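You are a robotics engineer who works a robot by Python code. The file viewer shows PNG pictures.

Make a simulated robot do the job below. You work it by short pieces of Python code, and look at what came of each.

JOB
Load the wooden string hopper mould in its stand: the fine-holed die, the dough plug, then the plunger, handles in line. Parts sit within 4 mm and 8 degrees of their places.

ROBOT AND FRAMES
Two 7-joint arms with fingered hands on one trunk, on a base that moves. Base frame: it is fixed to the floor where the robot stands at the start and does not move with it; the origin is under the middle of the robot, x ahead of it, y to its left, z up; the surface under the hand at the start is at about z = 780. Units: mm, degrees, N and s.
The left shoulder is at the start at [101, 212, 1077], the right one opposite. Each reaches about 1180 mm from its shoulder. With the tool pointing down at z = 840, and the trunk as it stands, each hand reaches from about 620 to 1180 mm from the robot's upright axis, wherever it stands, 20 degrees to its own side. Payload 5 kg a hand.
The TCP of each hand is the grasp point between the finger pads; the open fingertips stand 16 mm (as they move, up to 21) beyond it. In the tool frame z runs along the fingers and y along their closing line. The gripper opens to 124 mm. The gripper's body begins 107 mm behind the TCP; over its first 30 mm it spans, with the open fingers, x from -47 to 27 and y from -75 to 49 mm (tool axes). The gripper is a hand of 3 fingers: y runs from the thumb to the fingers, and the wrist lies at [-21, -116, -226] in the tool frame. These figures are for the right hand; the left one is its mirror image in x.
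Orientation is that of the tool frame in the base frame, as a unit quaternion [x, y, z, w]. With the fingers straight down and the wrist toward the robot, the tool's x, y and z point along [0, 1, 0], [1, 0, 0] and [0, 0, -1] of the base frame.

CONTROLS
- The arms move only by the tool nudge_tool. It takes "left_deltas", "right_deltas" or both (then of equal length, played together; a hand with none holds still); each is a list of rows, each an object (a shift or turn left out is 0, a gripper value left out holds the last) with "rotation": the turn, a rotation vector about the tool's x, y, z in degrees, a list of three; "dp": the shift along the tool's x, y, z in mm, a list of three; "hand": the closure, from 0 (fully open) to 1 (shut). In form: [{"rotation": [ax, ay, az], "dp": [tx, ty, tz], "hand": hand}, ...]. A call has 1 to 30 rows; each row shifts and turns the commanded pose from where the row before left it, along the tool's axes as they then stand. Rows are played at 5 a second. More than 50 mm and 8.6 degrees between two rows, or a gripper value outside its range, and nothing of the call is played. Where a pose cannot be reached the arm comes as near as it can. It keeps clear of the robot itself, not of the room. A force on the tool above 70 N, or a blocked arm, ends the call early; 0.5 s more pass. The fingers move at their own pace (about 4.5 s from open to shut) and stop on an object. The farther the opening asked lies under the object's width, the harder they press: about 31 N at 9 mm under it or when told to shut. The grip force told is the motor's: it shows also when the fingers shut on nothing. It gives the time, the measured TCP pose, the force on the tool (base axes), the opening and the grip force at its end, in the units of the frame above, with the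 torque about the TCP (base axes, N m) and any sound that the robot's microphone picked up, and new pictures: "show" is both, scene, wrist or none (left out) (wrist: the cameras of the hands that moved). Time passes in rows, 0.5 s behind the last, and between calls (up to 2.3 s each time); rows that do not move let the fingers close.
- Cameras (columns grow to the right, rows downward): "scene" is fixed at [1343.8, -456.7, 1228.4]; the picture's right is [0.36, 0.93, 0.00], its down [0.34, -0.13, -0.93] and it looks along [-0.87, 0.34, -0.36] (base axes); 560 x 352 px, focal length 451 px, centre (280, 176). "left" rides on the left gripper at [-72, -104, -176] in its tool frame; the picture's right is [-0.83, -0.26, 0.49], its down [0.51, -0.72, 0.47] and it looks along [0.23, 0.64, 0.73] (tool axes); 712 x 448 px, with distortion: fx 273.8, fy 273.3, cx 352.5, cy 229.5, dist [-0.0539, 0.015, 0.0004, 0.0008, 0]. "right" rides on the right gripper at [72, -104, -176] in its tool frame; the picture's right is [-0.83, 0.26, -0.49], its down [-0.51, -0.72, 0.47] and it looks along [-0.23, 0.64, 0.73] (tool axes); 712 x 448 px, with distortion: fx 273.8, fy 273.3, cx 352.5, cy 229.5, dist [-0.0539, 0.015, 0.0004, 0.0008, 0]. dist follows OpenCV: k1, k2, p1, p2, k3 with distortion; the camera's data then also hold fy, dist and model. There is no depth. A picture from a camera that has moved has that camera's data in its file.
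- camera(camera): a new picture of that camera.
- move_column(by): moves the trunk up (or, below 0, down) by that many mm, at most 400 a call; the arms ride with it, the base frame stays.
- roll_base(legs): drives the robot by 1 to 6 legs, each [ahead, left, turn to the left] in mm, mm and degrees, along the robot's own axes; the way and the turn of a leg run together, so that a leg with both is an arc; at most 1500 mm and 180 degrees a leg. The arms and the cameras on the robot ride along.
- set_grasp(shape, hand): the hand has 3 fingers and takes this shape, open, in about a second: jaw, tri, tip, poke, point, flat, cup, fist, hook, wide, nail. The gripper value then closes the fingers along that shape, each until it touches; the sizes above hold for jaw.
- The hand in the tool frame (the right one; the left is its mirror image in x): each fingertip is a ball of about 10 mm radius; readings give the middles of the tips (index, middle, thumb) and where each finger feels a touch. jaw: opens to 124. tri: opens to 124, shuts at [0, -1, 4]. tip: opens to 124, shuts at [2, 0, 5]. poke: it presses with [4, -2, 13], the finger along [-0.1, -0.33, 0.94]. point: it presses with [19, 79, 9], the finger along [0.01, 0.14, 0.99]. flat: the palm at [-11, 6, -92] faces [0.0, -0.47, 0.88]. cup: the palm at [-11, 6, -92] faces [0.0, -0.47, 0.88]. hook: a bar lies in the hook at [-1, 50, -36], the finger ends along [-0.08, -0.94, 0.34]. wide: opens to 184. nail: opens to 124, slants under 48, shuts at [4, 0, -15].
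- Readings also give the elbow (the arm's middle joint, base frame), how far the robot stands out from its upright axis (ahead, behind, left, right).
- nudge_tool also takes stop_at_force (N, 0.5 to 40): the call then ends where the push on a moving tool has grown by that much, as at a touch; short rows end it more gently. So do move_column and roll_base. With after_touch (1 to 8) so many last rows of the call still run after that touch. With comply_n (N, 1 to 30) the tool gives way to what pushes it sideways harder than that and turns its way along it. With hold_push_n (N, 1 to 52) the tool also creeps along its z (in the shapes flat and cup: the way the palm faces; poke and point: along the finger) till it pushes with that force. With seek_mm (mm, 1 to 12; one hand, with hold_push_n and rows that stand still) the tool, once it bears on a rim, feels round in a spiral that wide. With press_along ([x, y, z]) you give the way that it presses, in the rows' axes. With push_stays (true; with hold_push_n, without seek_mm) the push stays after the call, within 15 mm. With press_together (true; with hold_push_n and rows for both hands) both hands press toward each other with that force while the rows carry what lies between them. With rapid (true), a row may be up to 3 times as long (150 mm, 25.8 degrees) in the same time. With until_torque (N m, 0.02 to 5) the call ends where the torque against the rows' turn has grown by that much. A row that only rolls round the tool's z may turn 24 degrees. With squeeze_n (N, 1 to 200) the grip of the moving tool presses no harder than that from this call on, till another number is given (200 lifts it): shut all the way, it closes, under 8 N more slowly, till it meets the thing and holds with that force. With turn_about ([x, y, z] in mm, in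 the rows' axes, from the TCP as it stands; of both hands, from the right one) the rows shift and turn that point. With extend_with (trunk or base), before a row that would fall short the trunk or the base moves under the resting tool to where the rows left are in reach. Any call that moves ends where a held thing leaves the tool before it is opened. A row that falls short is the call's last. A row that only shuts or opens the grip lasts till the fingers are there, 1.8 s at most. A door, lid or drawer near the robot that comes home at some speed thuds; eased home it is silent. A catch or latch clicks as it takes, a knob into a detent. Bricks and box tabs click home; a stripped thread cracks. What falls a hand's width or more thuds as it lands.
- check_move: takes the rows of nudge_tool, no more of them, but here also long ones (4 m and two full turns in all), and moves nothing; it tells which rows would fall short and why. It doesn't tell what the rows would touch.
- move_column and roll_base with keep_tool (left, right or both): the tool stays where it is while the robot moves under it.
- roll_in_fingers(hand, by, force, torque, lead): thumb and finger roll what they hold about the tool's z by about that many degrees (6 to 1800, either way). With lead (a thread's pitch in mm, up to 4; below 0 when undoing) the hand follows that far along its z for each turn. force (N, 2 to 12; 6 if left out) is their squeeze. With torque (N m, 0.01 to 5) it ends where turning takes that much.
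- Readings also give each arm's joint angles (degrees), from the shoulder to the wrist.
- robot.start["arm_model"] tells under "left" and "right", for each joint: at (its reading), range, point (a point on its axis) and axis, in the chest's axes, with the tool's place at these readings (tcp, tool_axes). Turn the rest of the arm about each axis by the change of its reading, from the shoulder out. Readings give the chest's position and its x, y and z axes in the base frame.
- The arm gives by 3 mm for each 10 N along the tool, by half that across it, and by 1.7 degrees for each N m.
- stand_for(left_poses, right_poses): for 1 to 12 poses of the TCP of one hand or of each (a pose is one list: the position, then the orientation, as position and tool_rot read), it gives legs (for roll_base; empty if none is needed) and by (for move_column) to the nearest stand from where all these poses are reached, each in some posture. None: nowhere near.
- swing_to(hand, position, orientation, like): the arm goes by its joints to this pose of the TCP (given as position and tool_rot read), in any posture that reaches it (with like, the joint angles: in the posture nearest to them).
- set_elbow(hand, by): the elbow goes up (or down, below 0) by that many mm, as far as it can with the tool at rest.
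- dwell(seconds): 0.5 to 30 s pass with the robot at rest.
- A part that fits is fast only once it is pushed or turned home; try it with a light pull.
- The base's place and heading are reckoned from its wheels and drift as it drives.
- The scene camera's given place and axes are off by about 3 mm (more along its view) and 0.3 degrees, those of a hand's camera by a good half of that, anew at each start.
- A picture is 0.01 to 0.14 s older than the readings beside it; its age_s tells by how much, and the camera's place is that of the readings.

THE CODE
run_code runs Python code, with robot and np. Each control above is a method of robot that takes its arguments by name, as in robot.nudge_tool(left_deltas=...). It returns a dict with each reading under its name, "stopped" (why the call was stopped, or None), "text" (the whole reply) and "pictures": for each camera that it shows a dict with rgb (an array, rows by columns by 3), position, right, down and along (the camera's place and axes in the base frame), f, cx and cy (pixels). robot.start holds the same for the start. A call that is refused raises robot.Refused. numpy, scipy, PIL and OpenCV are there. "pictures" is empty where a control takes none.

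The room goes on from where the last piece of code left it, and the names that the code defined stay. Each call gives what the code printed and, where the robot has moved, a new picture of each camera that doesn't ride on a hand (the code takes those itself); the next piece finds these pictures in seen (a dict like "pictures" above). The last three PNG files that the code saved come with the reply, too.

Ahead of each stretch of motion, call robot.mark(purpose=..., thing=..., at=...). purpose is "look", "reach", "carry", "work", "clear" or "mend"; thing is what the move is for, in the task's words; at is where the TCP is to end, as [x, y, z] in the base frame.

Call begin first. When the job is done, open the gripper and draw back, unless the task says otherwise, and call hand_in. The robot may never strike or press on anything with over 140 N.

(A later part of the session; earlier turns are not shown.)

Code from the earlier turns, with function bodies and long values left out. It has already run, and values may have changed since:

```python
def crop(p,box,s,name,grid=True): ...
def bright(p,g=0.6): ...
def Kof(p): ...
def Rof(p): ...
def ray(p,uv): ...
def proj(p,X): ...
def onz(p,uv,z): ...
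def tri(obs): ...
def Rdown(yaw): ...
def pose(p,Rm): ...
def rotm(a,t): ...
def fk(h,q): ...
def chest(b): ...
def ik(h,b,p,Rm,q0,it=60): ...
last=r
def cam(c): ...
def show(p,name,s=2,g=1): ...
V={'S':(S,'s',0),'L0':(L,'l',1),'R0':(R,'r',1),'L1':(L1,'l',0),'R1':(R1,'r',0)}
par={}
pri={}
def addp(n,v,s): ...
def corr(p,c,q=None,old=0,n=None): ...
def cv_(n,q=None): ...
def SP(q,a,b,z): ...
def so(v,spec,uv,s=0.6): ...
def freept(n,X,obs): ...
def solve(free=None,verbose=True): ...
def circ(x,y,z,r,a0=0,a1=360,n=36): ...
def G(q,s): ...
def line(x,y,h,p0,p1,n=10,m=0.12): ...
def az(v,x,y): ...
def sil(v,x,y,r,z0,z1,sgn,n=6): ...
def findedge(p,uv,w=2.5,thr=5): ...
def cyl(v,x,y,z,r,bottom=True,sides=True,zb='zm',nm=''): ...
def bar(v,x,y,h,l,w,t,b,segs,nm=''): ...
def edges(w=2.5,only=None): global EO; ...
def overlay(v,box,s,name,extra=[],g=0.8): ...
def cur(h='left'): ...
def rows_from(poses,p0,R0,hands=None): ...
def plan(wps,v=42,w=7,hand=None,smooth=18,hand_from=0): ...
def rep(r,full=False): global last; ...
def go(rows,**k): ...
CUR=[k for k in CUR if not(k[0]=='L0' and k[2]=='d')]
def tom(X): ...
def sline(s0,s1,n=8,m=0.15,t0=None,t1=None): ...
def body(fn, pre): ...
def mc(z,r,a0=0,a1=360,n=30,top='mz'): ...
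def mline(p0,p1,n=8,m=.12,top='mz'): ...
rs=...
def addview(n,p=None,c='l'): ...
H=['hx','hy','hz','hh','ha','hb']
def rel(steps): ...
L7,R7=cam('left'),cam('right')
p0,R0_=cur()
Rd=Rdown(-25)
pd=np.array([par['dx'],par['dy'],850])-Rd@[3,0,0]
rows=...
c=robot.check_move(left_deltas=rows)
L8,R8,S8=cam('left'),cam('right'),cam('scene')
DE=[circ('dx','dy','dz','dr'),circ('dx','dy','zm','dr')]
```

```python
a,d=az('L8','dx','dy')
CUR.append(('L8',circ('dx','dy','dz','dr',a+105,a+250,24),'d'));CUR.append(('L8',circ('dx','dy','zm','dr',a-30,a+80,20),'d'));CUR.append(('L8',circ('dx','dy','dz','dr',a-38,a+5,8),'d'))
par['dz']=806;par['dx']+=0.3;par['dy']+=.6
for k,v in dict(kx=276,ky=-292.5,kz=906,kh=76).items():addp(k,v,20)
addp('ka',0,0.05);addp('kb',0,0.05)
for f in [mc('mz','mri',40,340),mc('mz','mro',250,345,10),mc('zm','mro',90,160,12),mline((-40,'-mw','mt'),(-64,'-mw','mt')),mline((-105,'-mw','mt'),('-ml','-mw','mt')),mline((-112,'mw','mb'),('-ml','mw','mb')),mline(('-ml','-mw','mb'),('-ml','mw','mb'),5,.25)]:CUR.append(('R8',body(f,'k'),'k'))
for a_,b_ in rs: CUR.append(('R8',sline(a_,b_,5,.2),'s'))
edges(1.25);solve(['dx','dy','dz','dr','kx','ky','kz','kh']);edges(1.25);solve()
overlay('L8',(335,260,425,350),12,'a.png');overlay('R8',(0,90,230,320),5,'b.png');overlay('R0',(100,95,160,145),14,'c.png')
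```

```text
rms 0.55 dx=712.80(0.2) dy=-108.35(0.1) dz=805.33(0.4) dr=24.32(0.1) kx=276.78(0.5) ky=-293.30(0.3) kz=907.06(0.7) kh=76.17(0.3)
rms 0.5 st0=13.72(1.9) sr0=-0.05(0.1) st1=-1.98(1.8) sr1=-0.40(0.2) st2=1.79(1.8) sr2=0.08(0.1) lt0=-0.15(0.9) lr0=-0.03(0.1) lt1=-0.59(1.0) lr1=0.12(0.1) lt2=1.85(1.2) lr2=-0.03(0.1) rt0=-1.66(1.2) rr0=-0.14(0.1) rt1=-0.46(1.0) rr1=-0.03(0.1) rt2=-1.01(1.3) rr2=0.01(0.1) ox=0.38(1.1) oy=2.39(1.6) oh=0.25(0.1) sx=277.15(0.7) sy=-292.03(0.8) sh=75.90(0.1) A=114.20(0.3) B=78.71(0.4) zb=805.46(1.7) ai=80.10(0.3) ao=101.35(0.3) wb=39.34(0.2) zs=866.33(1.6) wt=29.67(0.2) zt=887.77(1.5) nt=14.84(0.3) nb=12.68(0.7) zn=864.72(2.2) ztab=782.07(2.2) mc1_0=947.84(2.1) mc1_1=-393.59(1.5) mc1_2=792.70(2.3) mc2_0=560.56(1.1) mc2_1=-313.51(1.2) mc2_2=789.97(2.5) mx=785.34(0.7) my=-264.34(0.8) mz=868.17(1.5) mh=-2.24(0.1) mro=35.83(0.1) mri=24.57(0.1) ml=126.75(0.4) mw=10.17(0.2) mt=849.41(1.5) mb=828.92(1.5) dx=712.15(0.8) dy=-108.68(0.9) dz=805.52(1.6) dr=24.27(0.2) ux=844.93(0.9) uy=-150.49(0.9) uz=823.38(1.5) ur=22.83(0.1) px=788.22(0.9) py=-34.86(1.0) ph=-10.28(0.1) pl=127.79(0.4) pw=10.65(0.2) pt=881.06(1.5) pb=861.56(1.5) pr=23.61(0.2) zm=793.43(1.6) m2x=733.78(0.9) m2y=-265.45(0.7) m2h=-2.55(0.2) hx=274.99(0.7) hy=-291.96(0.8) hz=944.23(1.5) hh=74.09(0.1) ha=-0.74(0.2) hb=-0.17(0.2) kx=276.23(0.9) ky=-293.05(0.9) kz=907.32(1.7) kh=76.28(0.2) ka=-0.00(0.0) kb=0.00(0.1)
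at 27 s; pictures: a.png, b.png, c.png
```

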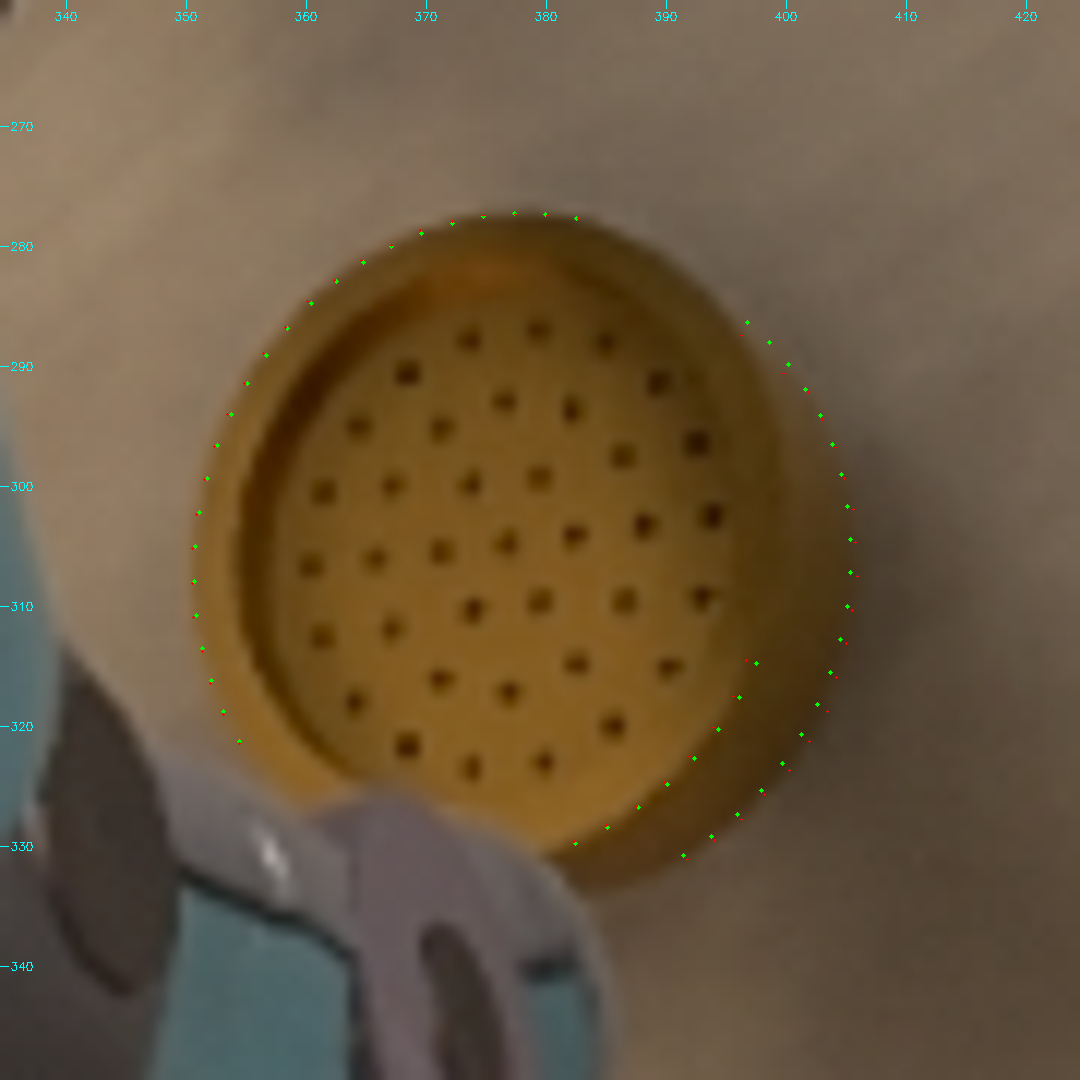

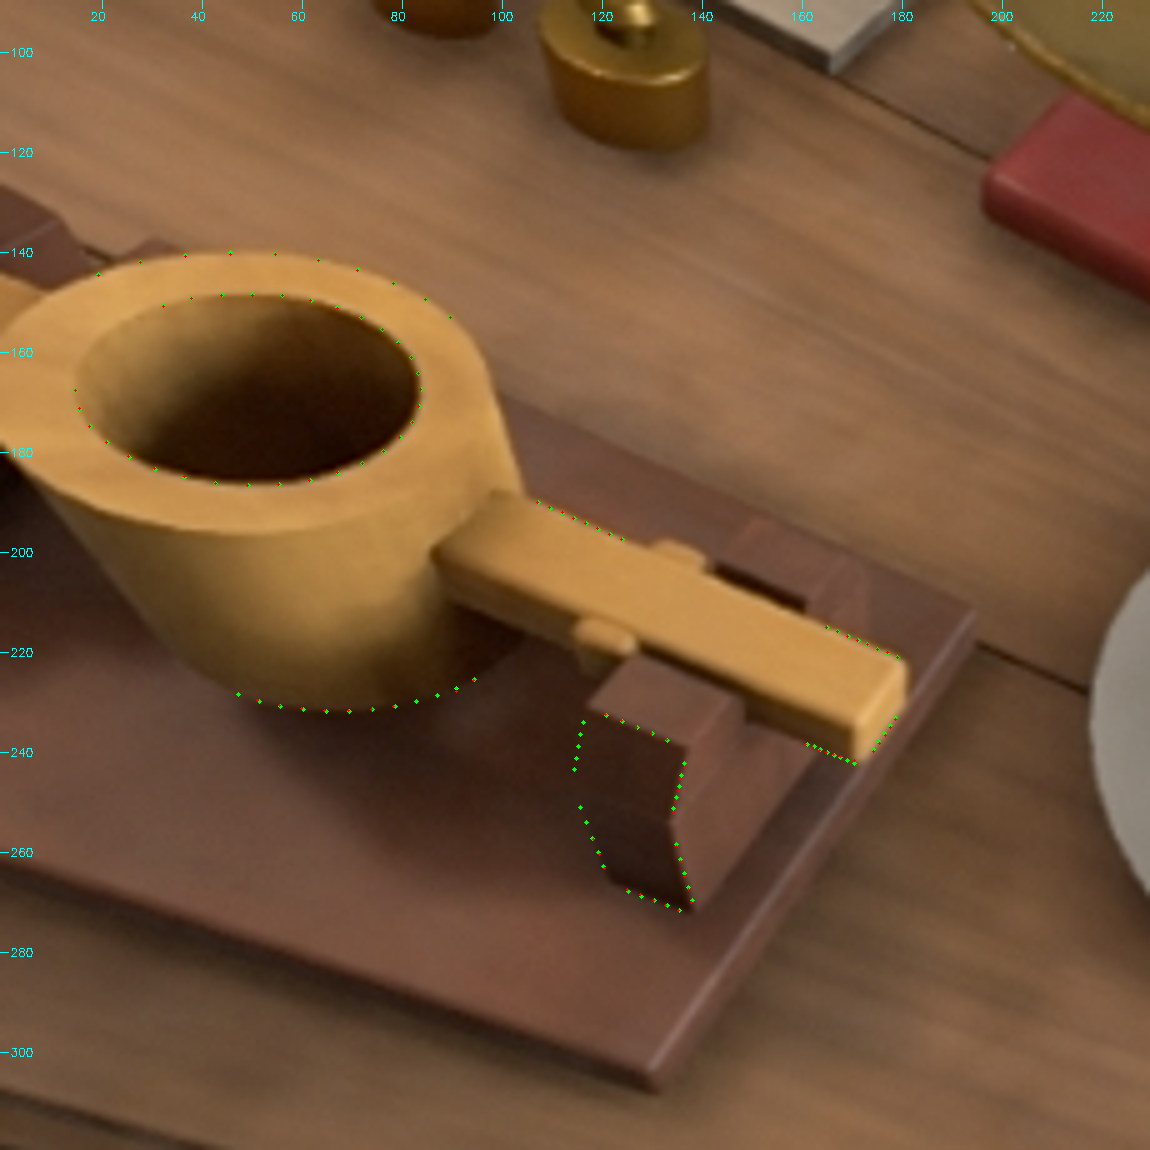

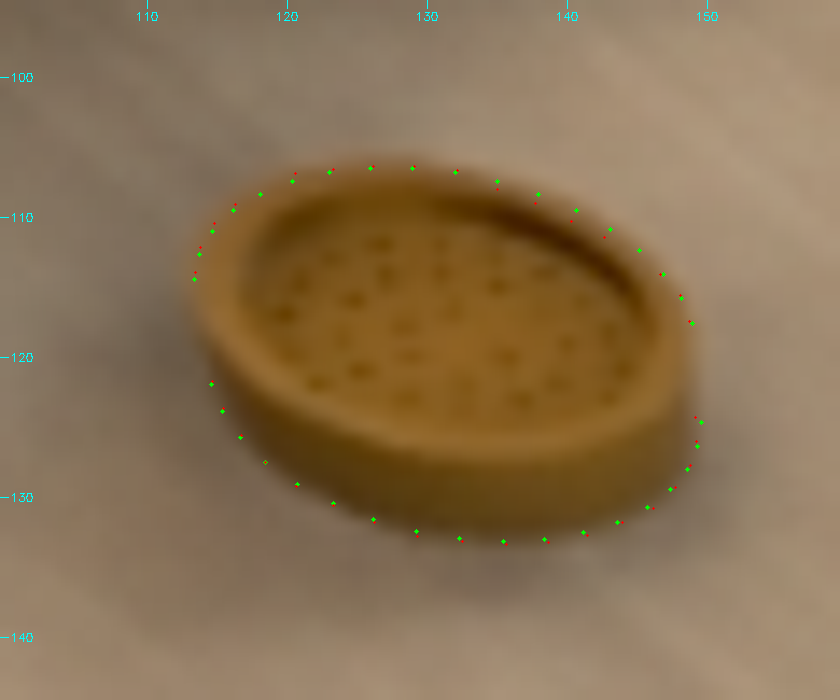

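```python
p,Rm=cur()
tgt=np.array([par['dx'],par['dy'],0])-Rd@[2.8,0.3,0]
d=tgt-p;print(d)
rows=rel([((d[0]/3,d[1]/3,-8),0),((d[0]/3,d[1]/3,-15),0),((d[0]/3,d[1]/3,-11),0)])
rows[0]['hand']=0.53
go(rows)
L9=cam('left');overlay(corr(L9,'l'),(300,200,480,380),7,'a.png',extra=DE)
```

```text
[  -2.41   -2.09 -848.4 ]
t 27.7 stopped None pos [ 710.3 -111.   814.4] yaw -24.91 z [-0.0044, -0.0005, -1.0] F [-0.8, -0.1, 0.6] T [-0.03, 0.01, -0.03] w 57.3 gf 0.0 
 tips [[-7.4, 37.7, 5.6], [15.3, 38.4, 4.7], [0.4, -37.9, 3.1]] q [131.3, 41.6, -100.8, 97.7, 60.5, -60.6, 61.2] el [470.5, 371.2, 1102.2]
  | left joints allow a turn about the tool's z of: [190.0, -140.0]
at 28 s; pictures: scene, a.png
```

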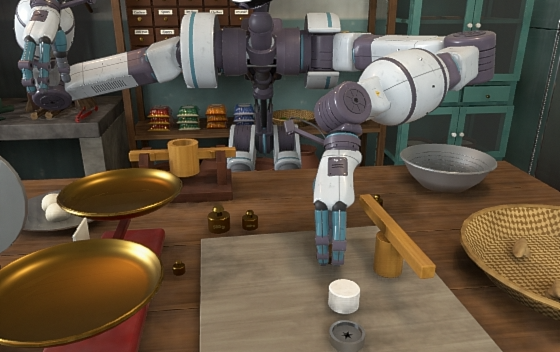

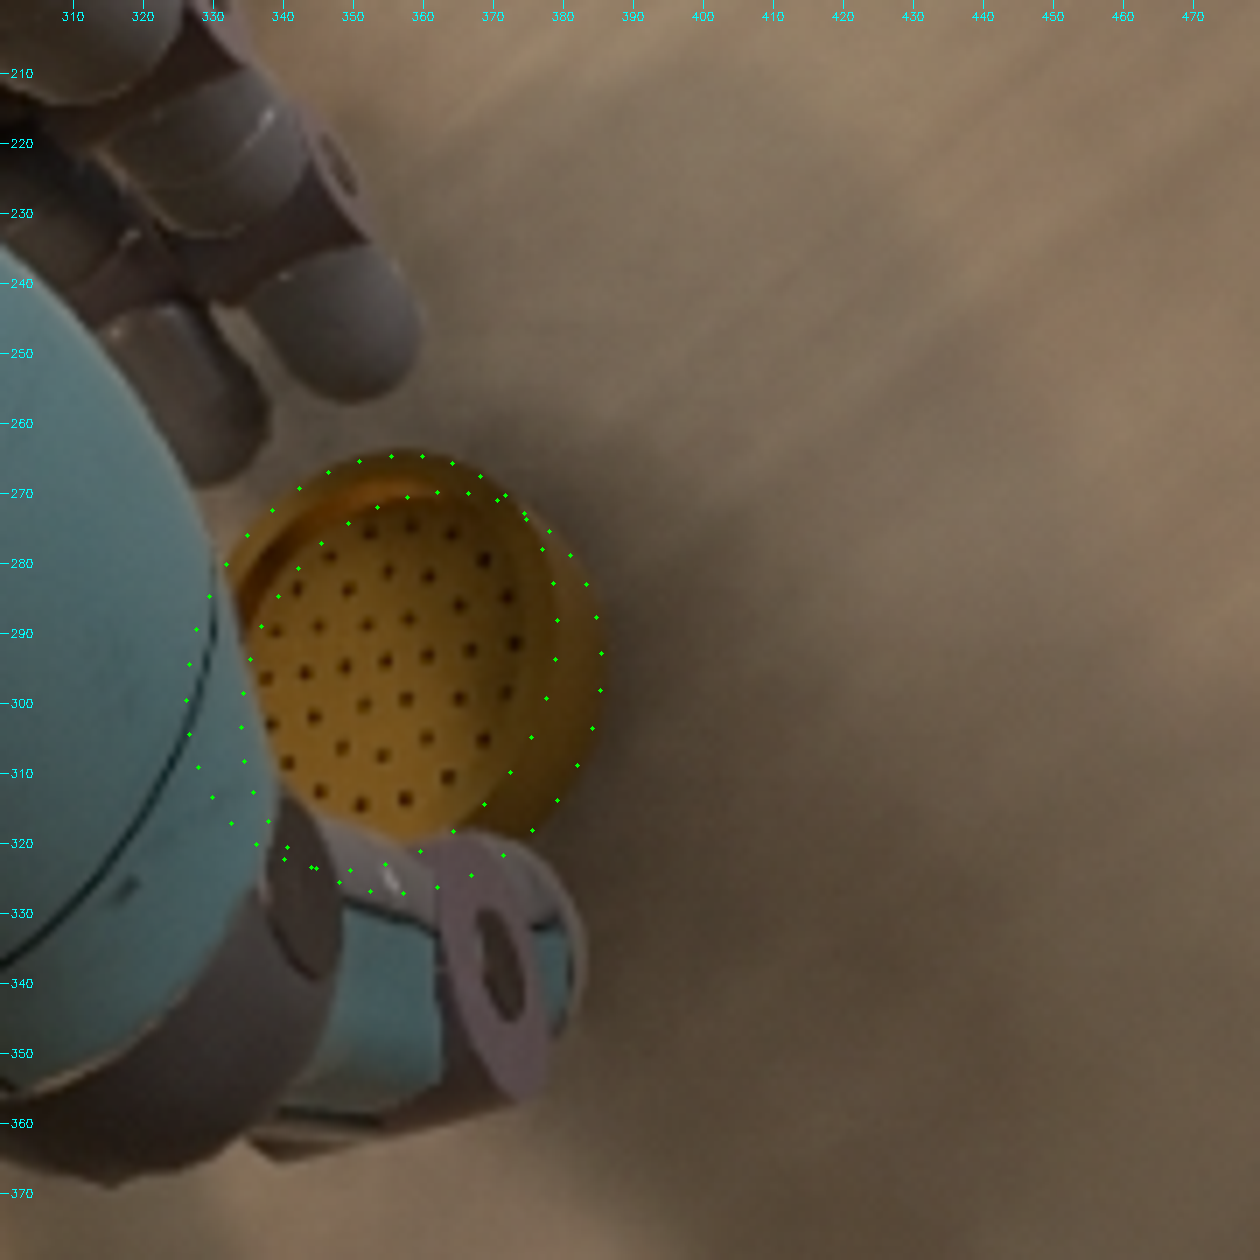

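```python
go(rel([((0,0,-1.0),0)]*11),stop_at_force=2.5)
L10=cam('left');overlay(corr(L10,'l'),(300,200,480,380),7,'a.png',extra=DE)
```

```text
t 30.1 stopped stopped in row 9 (left hand): the force on the tool changed by as much as was asked; the commanded pose now lies on the row's line, as far along as the tool got pos [ 708.8 -110.4  808.2] yaw -24.91 z [-0.0017, -0.0011, -1.0] F [0.8, -0.7, 1.7] T [-0.02, 0.0, -0.05] w 58.9 gf 0.0 
 tips [[-8.5, 39.0, 4.9], [15.3, 38.4, 4.7], [0.4, -40.1, 2.9]] q [131.3, 41.7, -101.5, 97.8, 60.0, -60.0, 61.8] el [469.2, 373.7, 1100.4]
  | left_touch: [[-13.5, 41.4, 16.6], -, -]
  | left joints allow a turn about the tool's z of: [200.0, -140.0]
  | stopped in row 9 (left hand): the force on the tool changed by as much as was asked; the commanded pose now lies on the row's line, as far along as the tool got
at 30 s; pictures: scene, a.png
```

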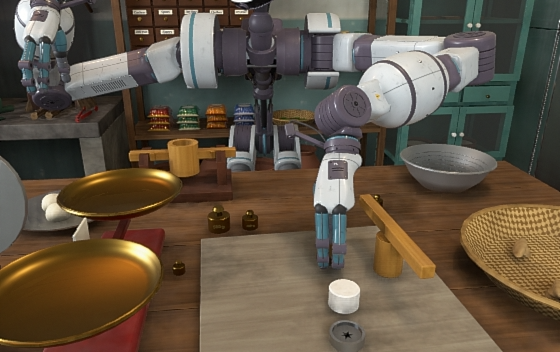

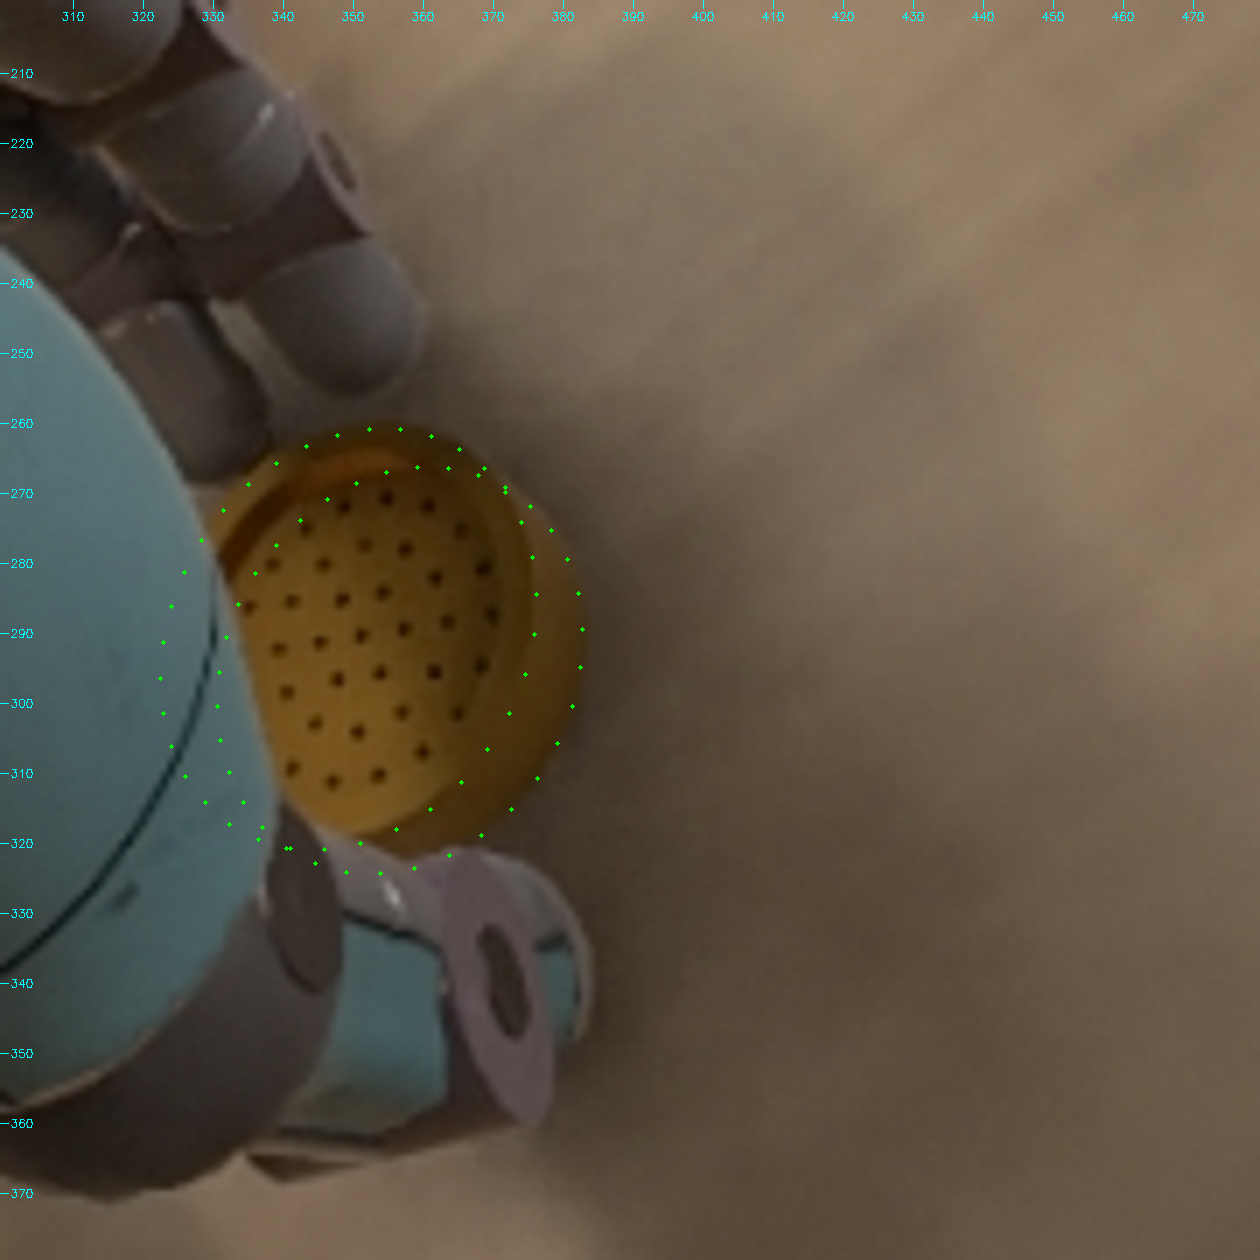

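```python
go(rel([((1.5,-0.6,2.8),0)])+[{},{'hand':0.74},{},{}],squeeze_n=7)
L11=cam('left');overlay(corr(L11,'l'),(300,200,480,380),7,'a.png',extra=DE);st11=last
```

```text
t 31.9 stopped None pos [ 710.5 -110.7  810.8] yaw -24.91 z [-0.0044, -0.0005, -1.0] F [-0.1, 0.0, 0.6] T [-0.02, 0.06, 0.01] w 42.0 gf 7.3 
 tips [[-9.5, 30.0, 5.6], [15.5, 31.1, 3.8], [0.4, -31.4, 4.4]] q [131.5, 41.6, -101.3, 97.6, 60.4, -60.1, 61.4] el [467.5, 369.4, 1102.9]
  | left_mean force: [0.06, 0.09, 0.28]
  | left_touch: [[-4.9, 24.0, 4.5], [14.1, 23.2, 3.9], [2.3, -22.9, 4.5]]
  | right_mean force: [0.09, 0.1, 0.01]
  | left joints allow a turn about the tool's z of: [190.0, -140.0]
at 32 s; pictures: scene, a.png
```

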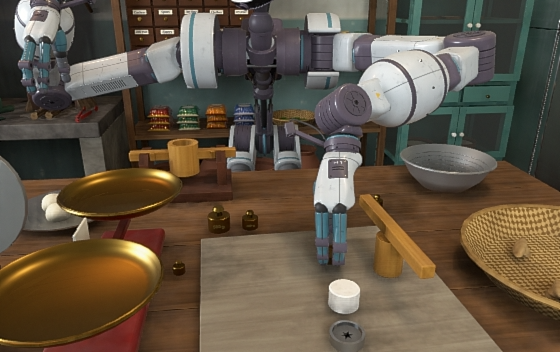

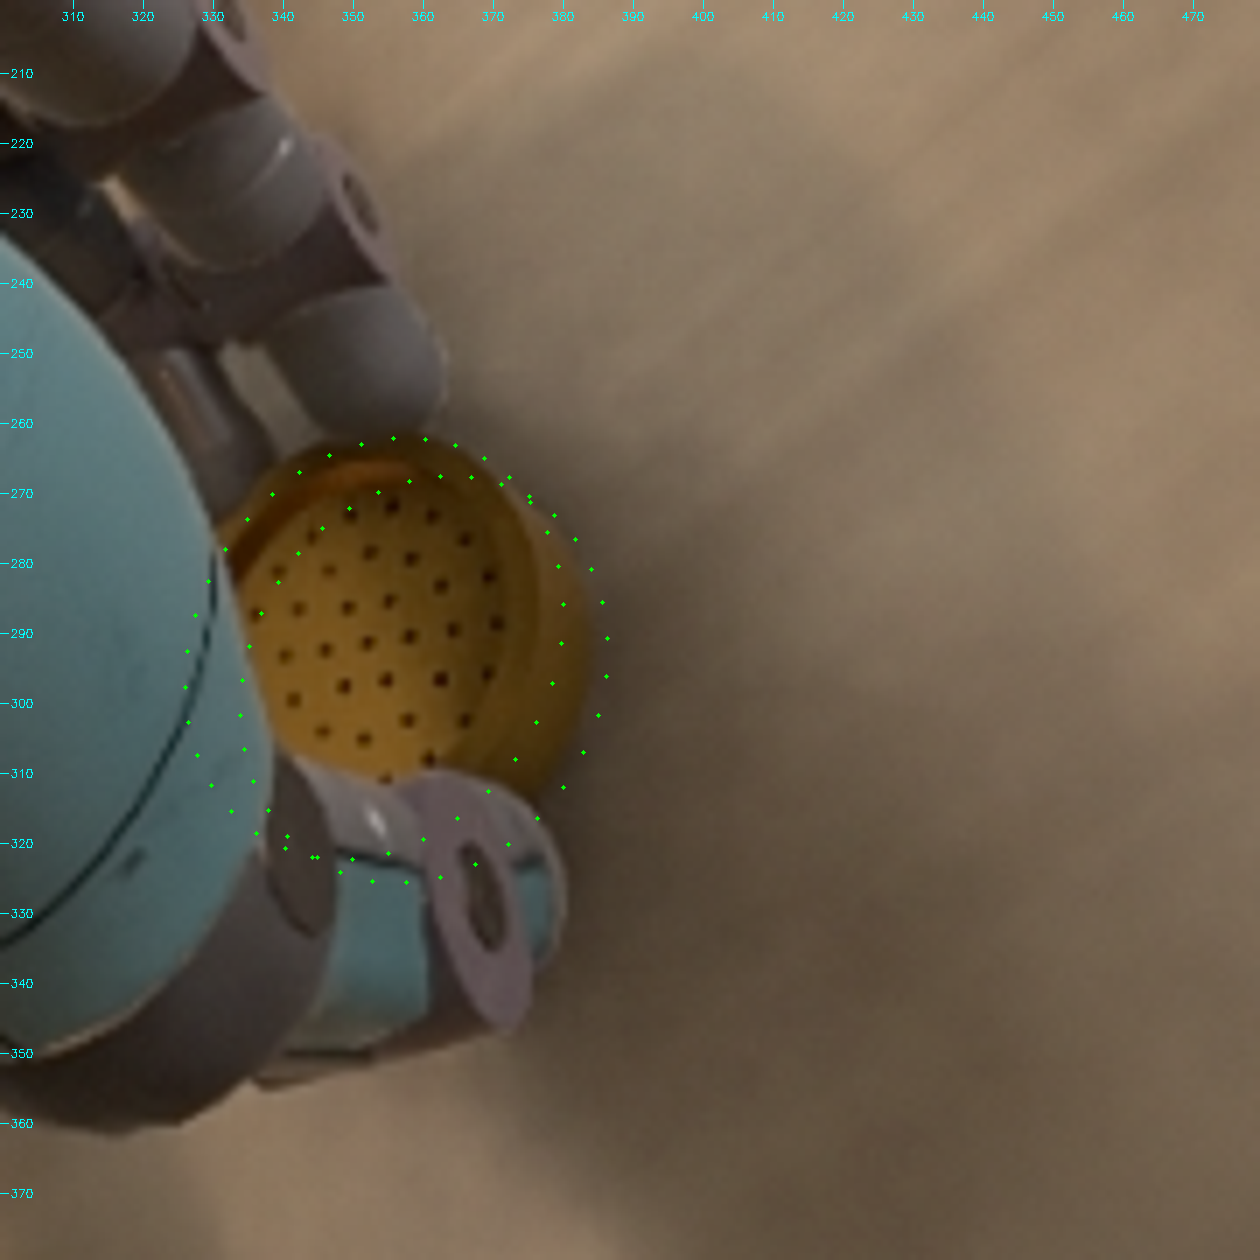

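```python
robot.mark(purpose='carry',thing='fine-holed die',at=[par['kx']-2,par['ky']-4,922])
go(rel([((0,0,3),0),((0,0,7),0),((-1,0,12),0),((-3,-1,14),0)]))
L12=cam('left');crop(bright(L12,.8),(300,200,480,380),7,'a.png')
```

```text
t 33.2 stopped None pos [ 706.9 -111.7  847.5] yaw -24.91 z [-0.0017, -0.0011, -1.0] F [-0.5, 0.1, -0.6] T [-0.03, 0.0, -0.01] w 41.4 gf 6.8 
 tips [[-9.5, 30.0, 5.6], [15.5, 31.1, 3.8], [0.4, -31.4, 4.4]] q [133.3, 41.9, -99.5, 98.3, 62.7, -62.7, 60.1] el [467.8, 373.0, 1112.9]
  | left_touch: [[-5.0, 23.4, 5.3], [13.6, 22.9, 4.1], [1.9, -23.7, 5.5]]
  | left joints allow a turn about the tool's z of: [190.0, -140.0]
at 33 s; pictures: scene, a.png
```

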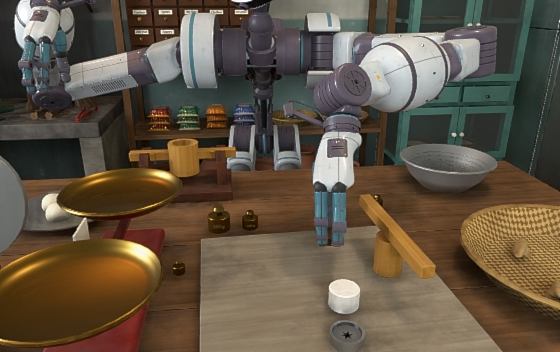

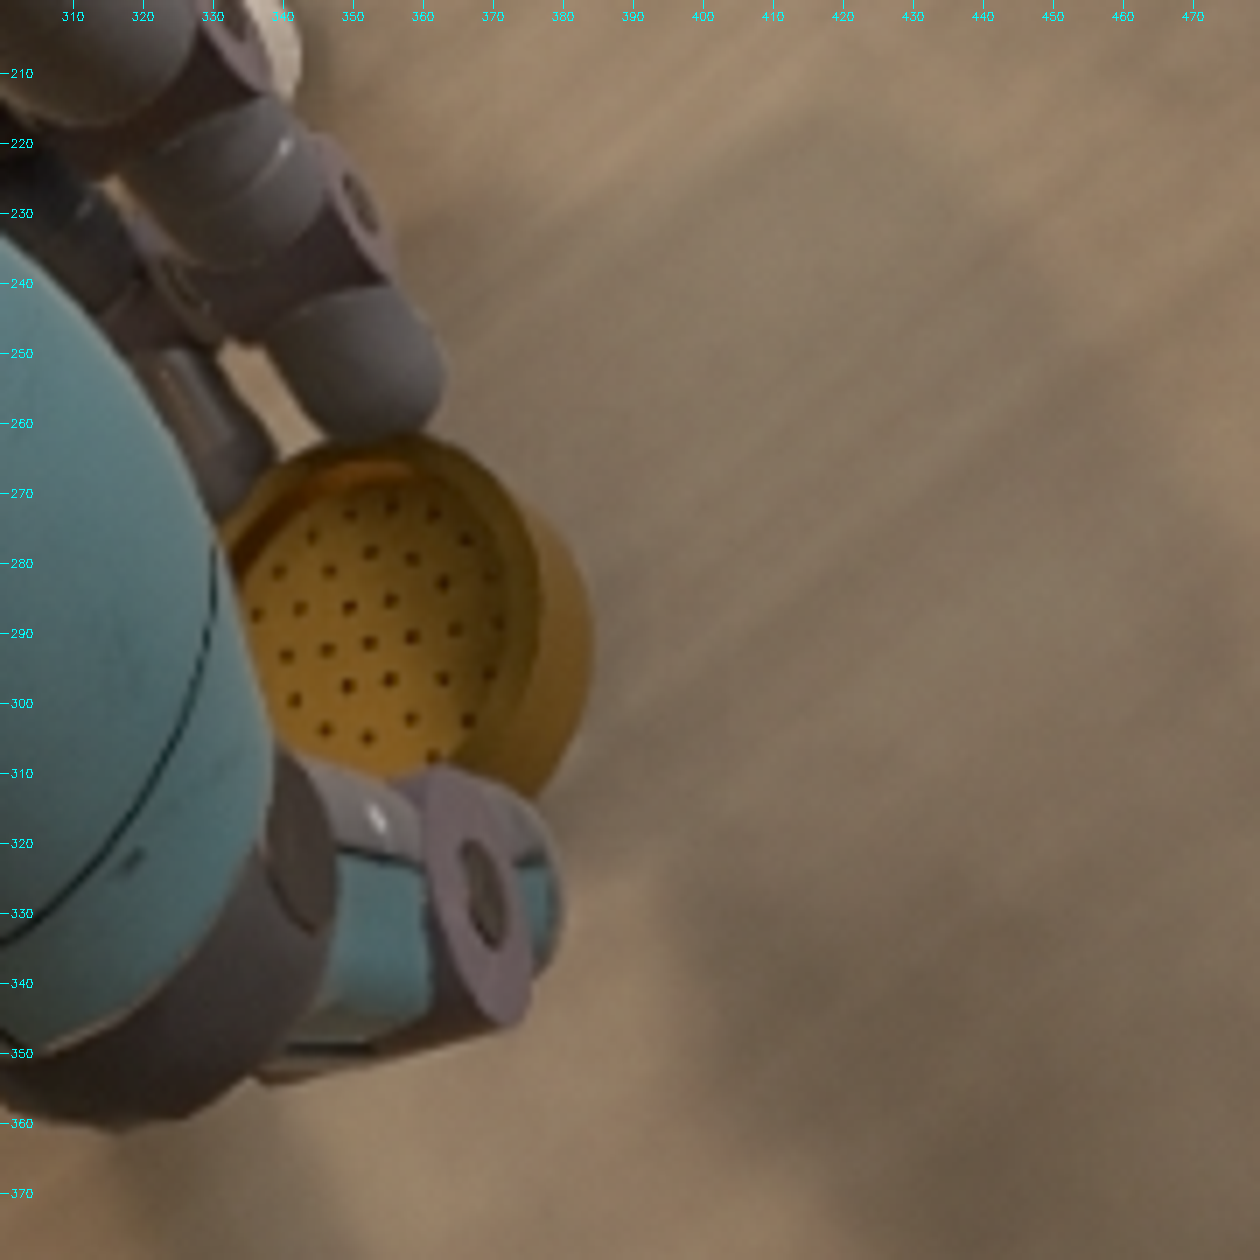

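```python
p0,_=cur()
pk=np.array([par['kx'],par['ky'],935])-Rd@[4.3,0.8,0]
rows,poses=plan([((660,-128,915),Rd),((500,-195,968),Rd),(pk+[28,12,33],Rd),(pk,Rd)],v=32,smooth=15)
c=robot.check_move(left_deltas=rows);print(len(rows),c['text'])
if 'every row' in c['text']: go(rows)
L13,R13,S13=cam('left'),cam('right'),cam('scene');addview('L13',L13);addview('R13',R13,'r');st13=last
KE=[body(mc('mz','mri'),'k'),body(mc('mz','mro'),'k')]
overlay('L13',(300,190,540,380),6,'a.png',extra=KE);overlay('R13',(0,90,150,240),8,'b.png',extra=KE);crop(bright(S13,0.7),(140,100,230,180),12,'c.png')
```

```text
19 every row is in reach
left fingertips at the last pose, as now bent (base frame): [[298.0, -319.0, 929.0], [309.0, -297.0, 930.0], [246.0, -285.0, 930.0]]
t 35.1 stopped stopped in row 8 (left hand): the held thing left the tool; the commanded pose is now the measured one pos [ 554.  -173.4  951. ] yaw -24.91 z [0.0028, -0.0006, -1.0] F [0.4, 0.2, -0.4] T [-0.01, -0.05, 0.02] w 30.2 gf 0.1 
 tips [[-7.6, 25.8, 5.0], [16.4, 26.5, 5.2], [0.0, -25.9, 4.2]] q [142.0, 37.0, -95.9, 113.8, 66.9, -77.2, 75.6] el [469.3, 338.3, 1180.9]
  | left joints allow a turn about the tool's z of: [220.0, -130.0]
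  | stopped in row 8 (left hand): the held thing left the tool; the commanded pose is now the measured one
at 35 s; pictures: scene, a.png, b.png, c.png
```

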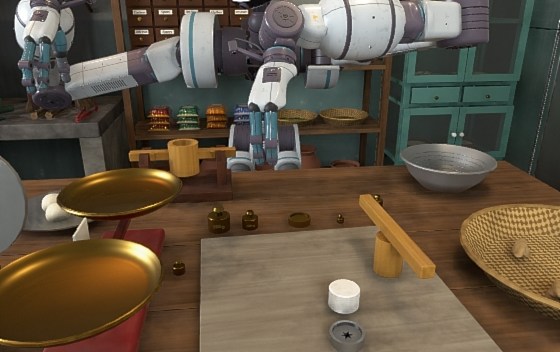

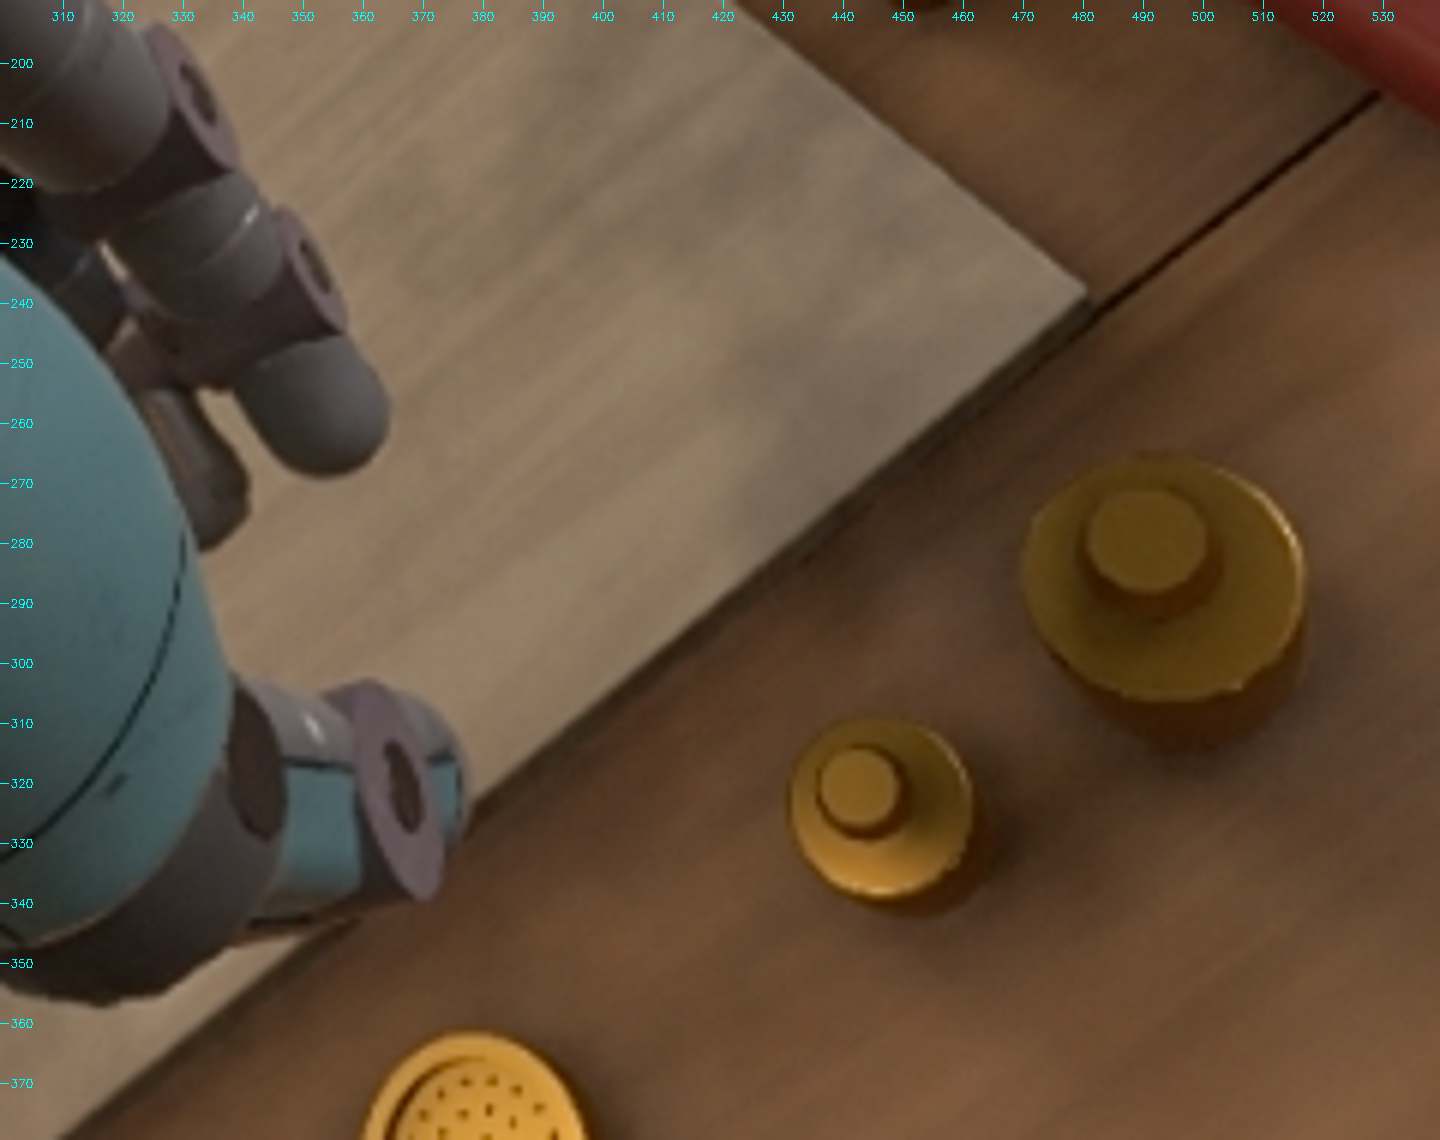

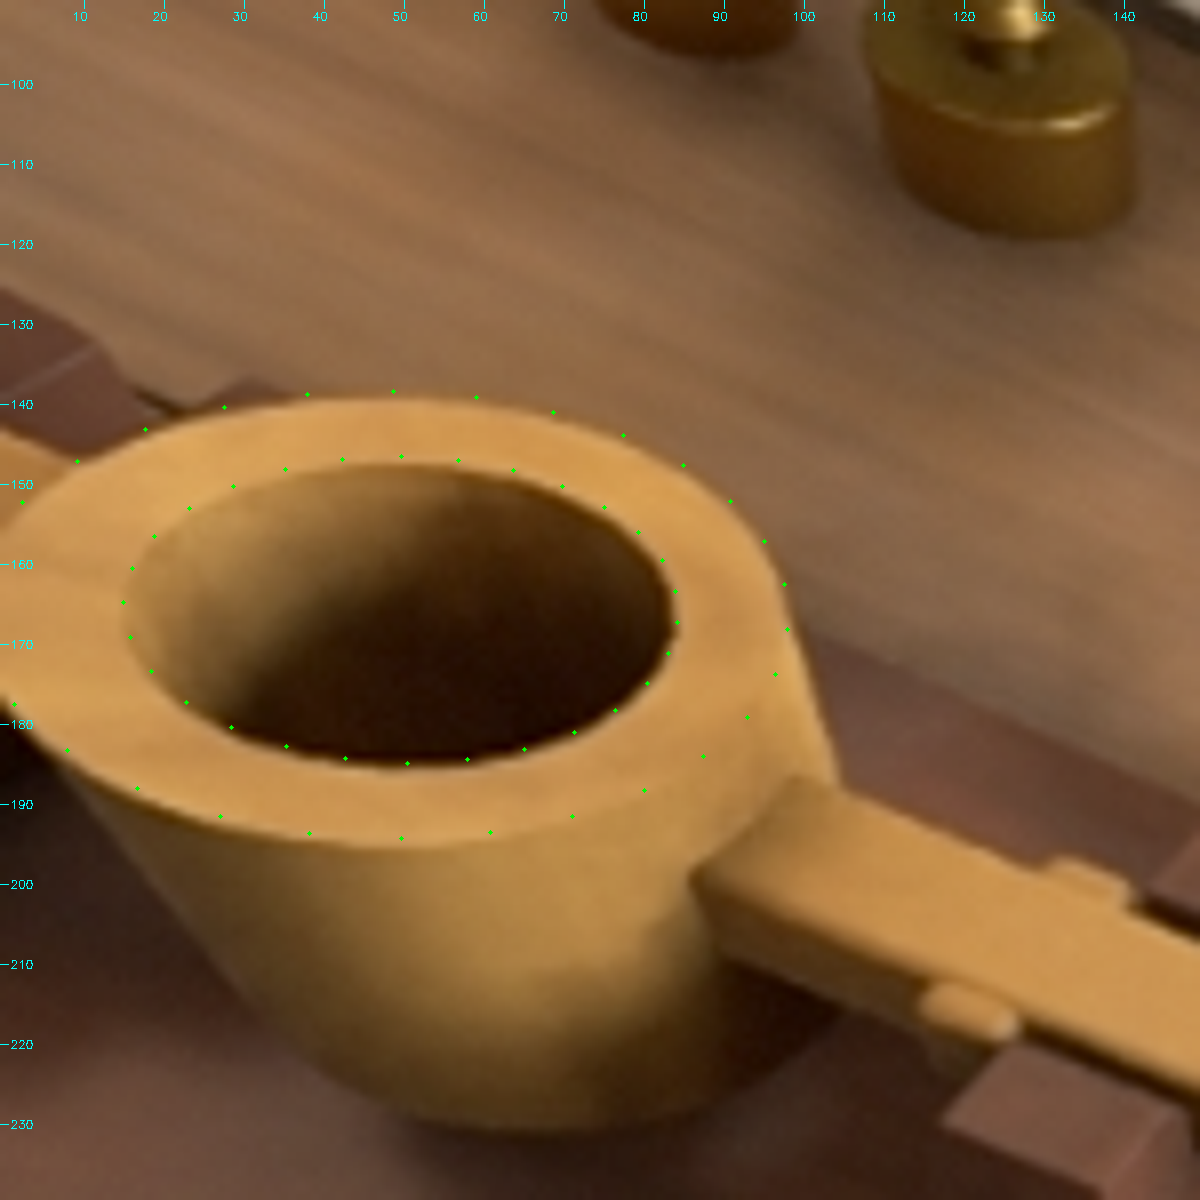

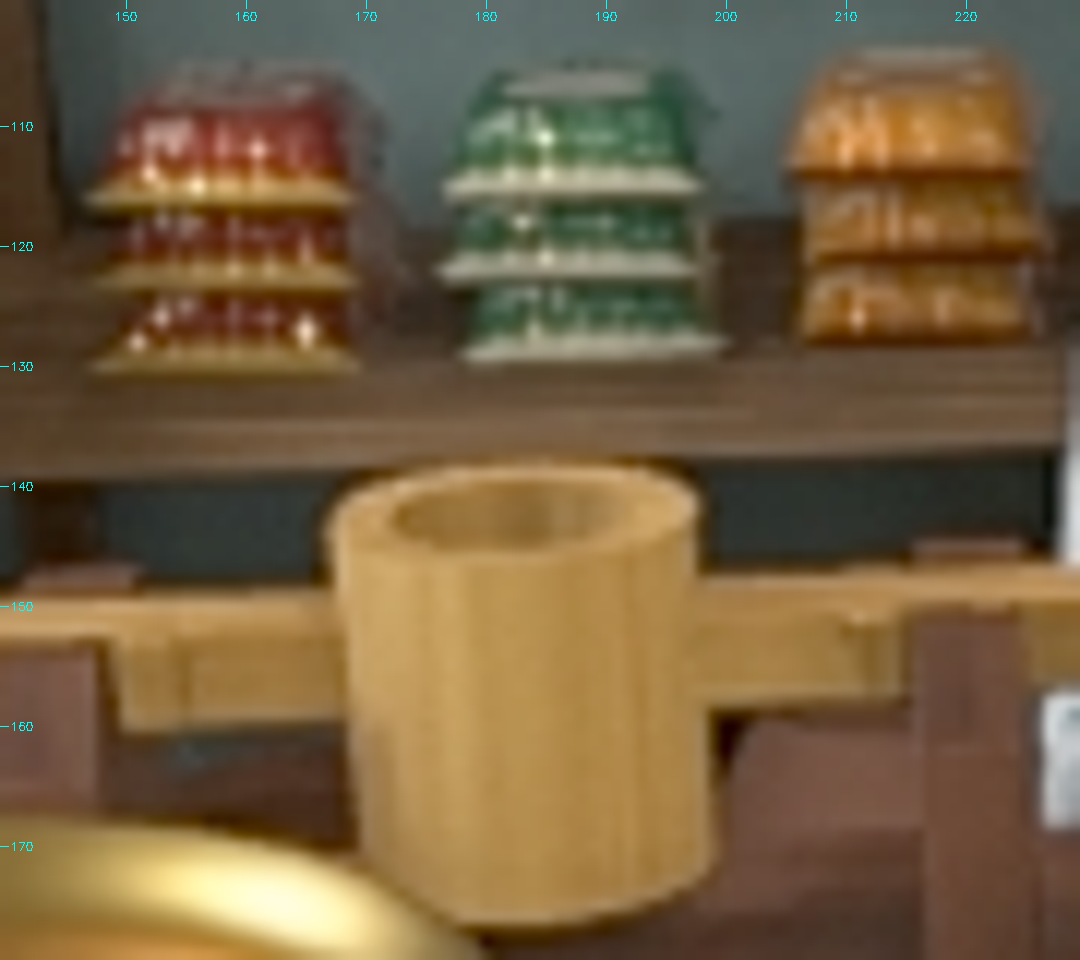

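```python
show(L13,'a.png',g=.8);crop(bright(L13,.9),(340,340,420,420),12,'b.png');crop(bright(S13,.7),(270,195,360,245),12,'c.png')
c=cv_('L13')
print(onz(c,(379,381),794),onz(cv_('S'),(299.5,217),794))
for uv in [(481,238),(378,324),(310,378)]:print(onz(c,uv,793))
print(onz(c,(443,321),818),onz(c,(491,280),833))
```

```text
[ 547.53 -100.1   794.  ] [547.76 -96.36 794.  ]
[ 560.36 -312.09  793.  ]
[ 595.05 -145.81  793.  ]
[620.88 -29.42 793.  ]
[ 526.51 -201.6   818.  ] [ 509.94 -263.79  833.  ]
at 35 s; pictures: a.png, b.png, c.png
```

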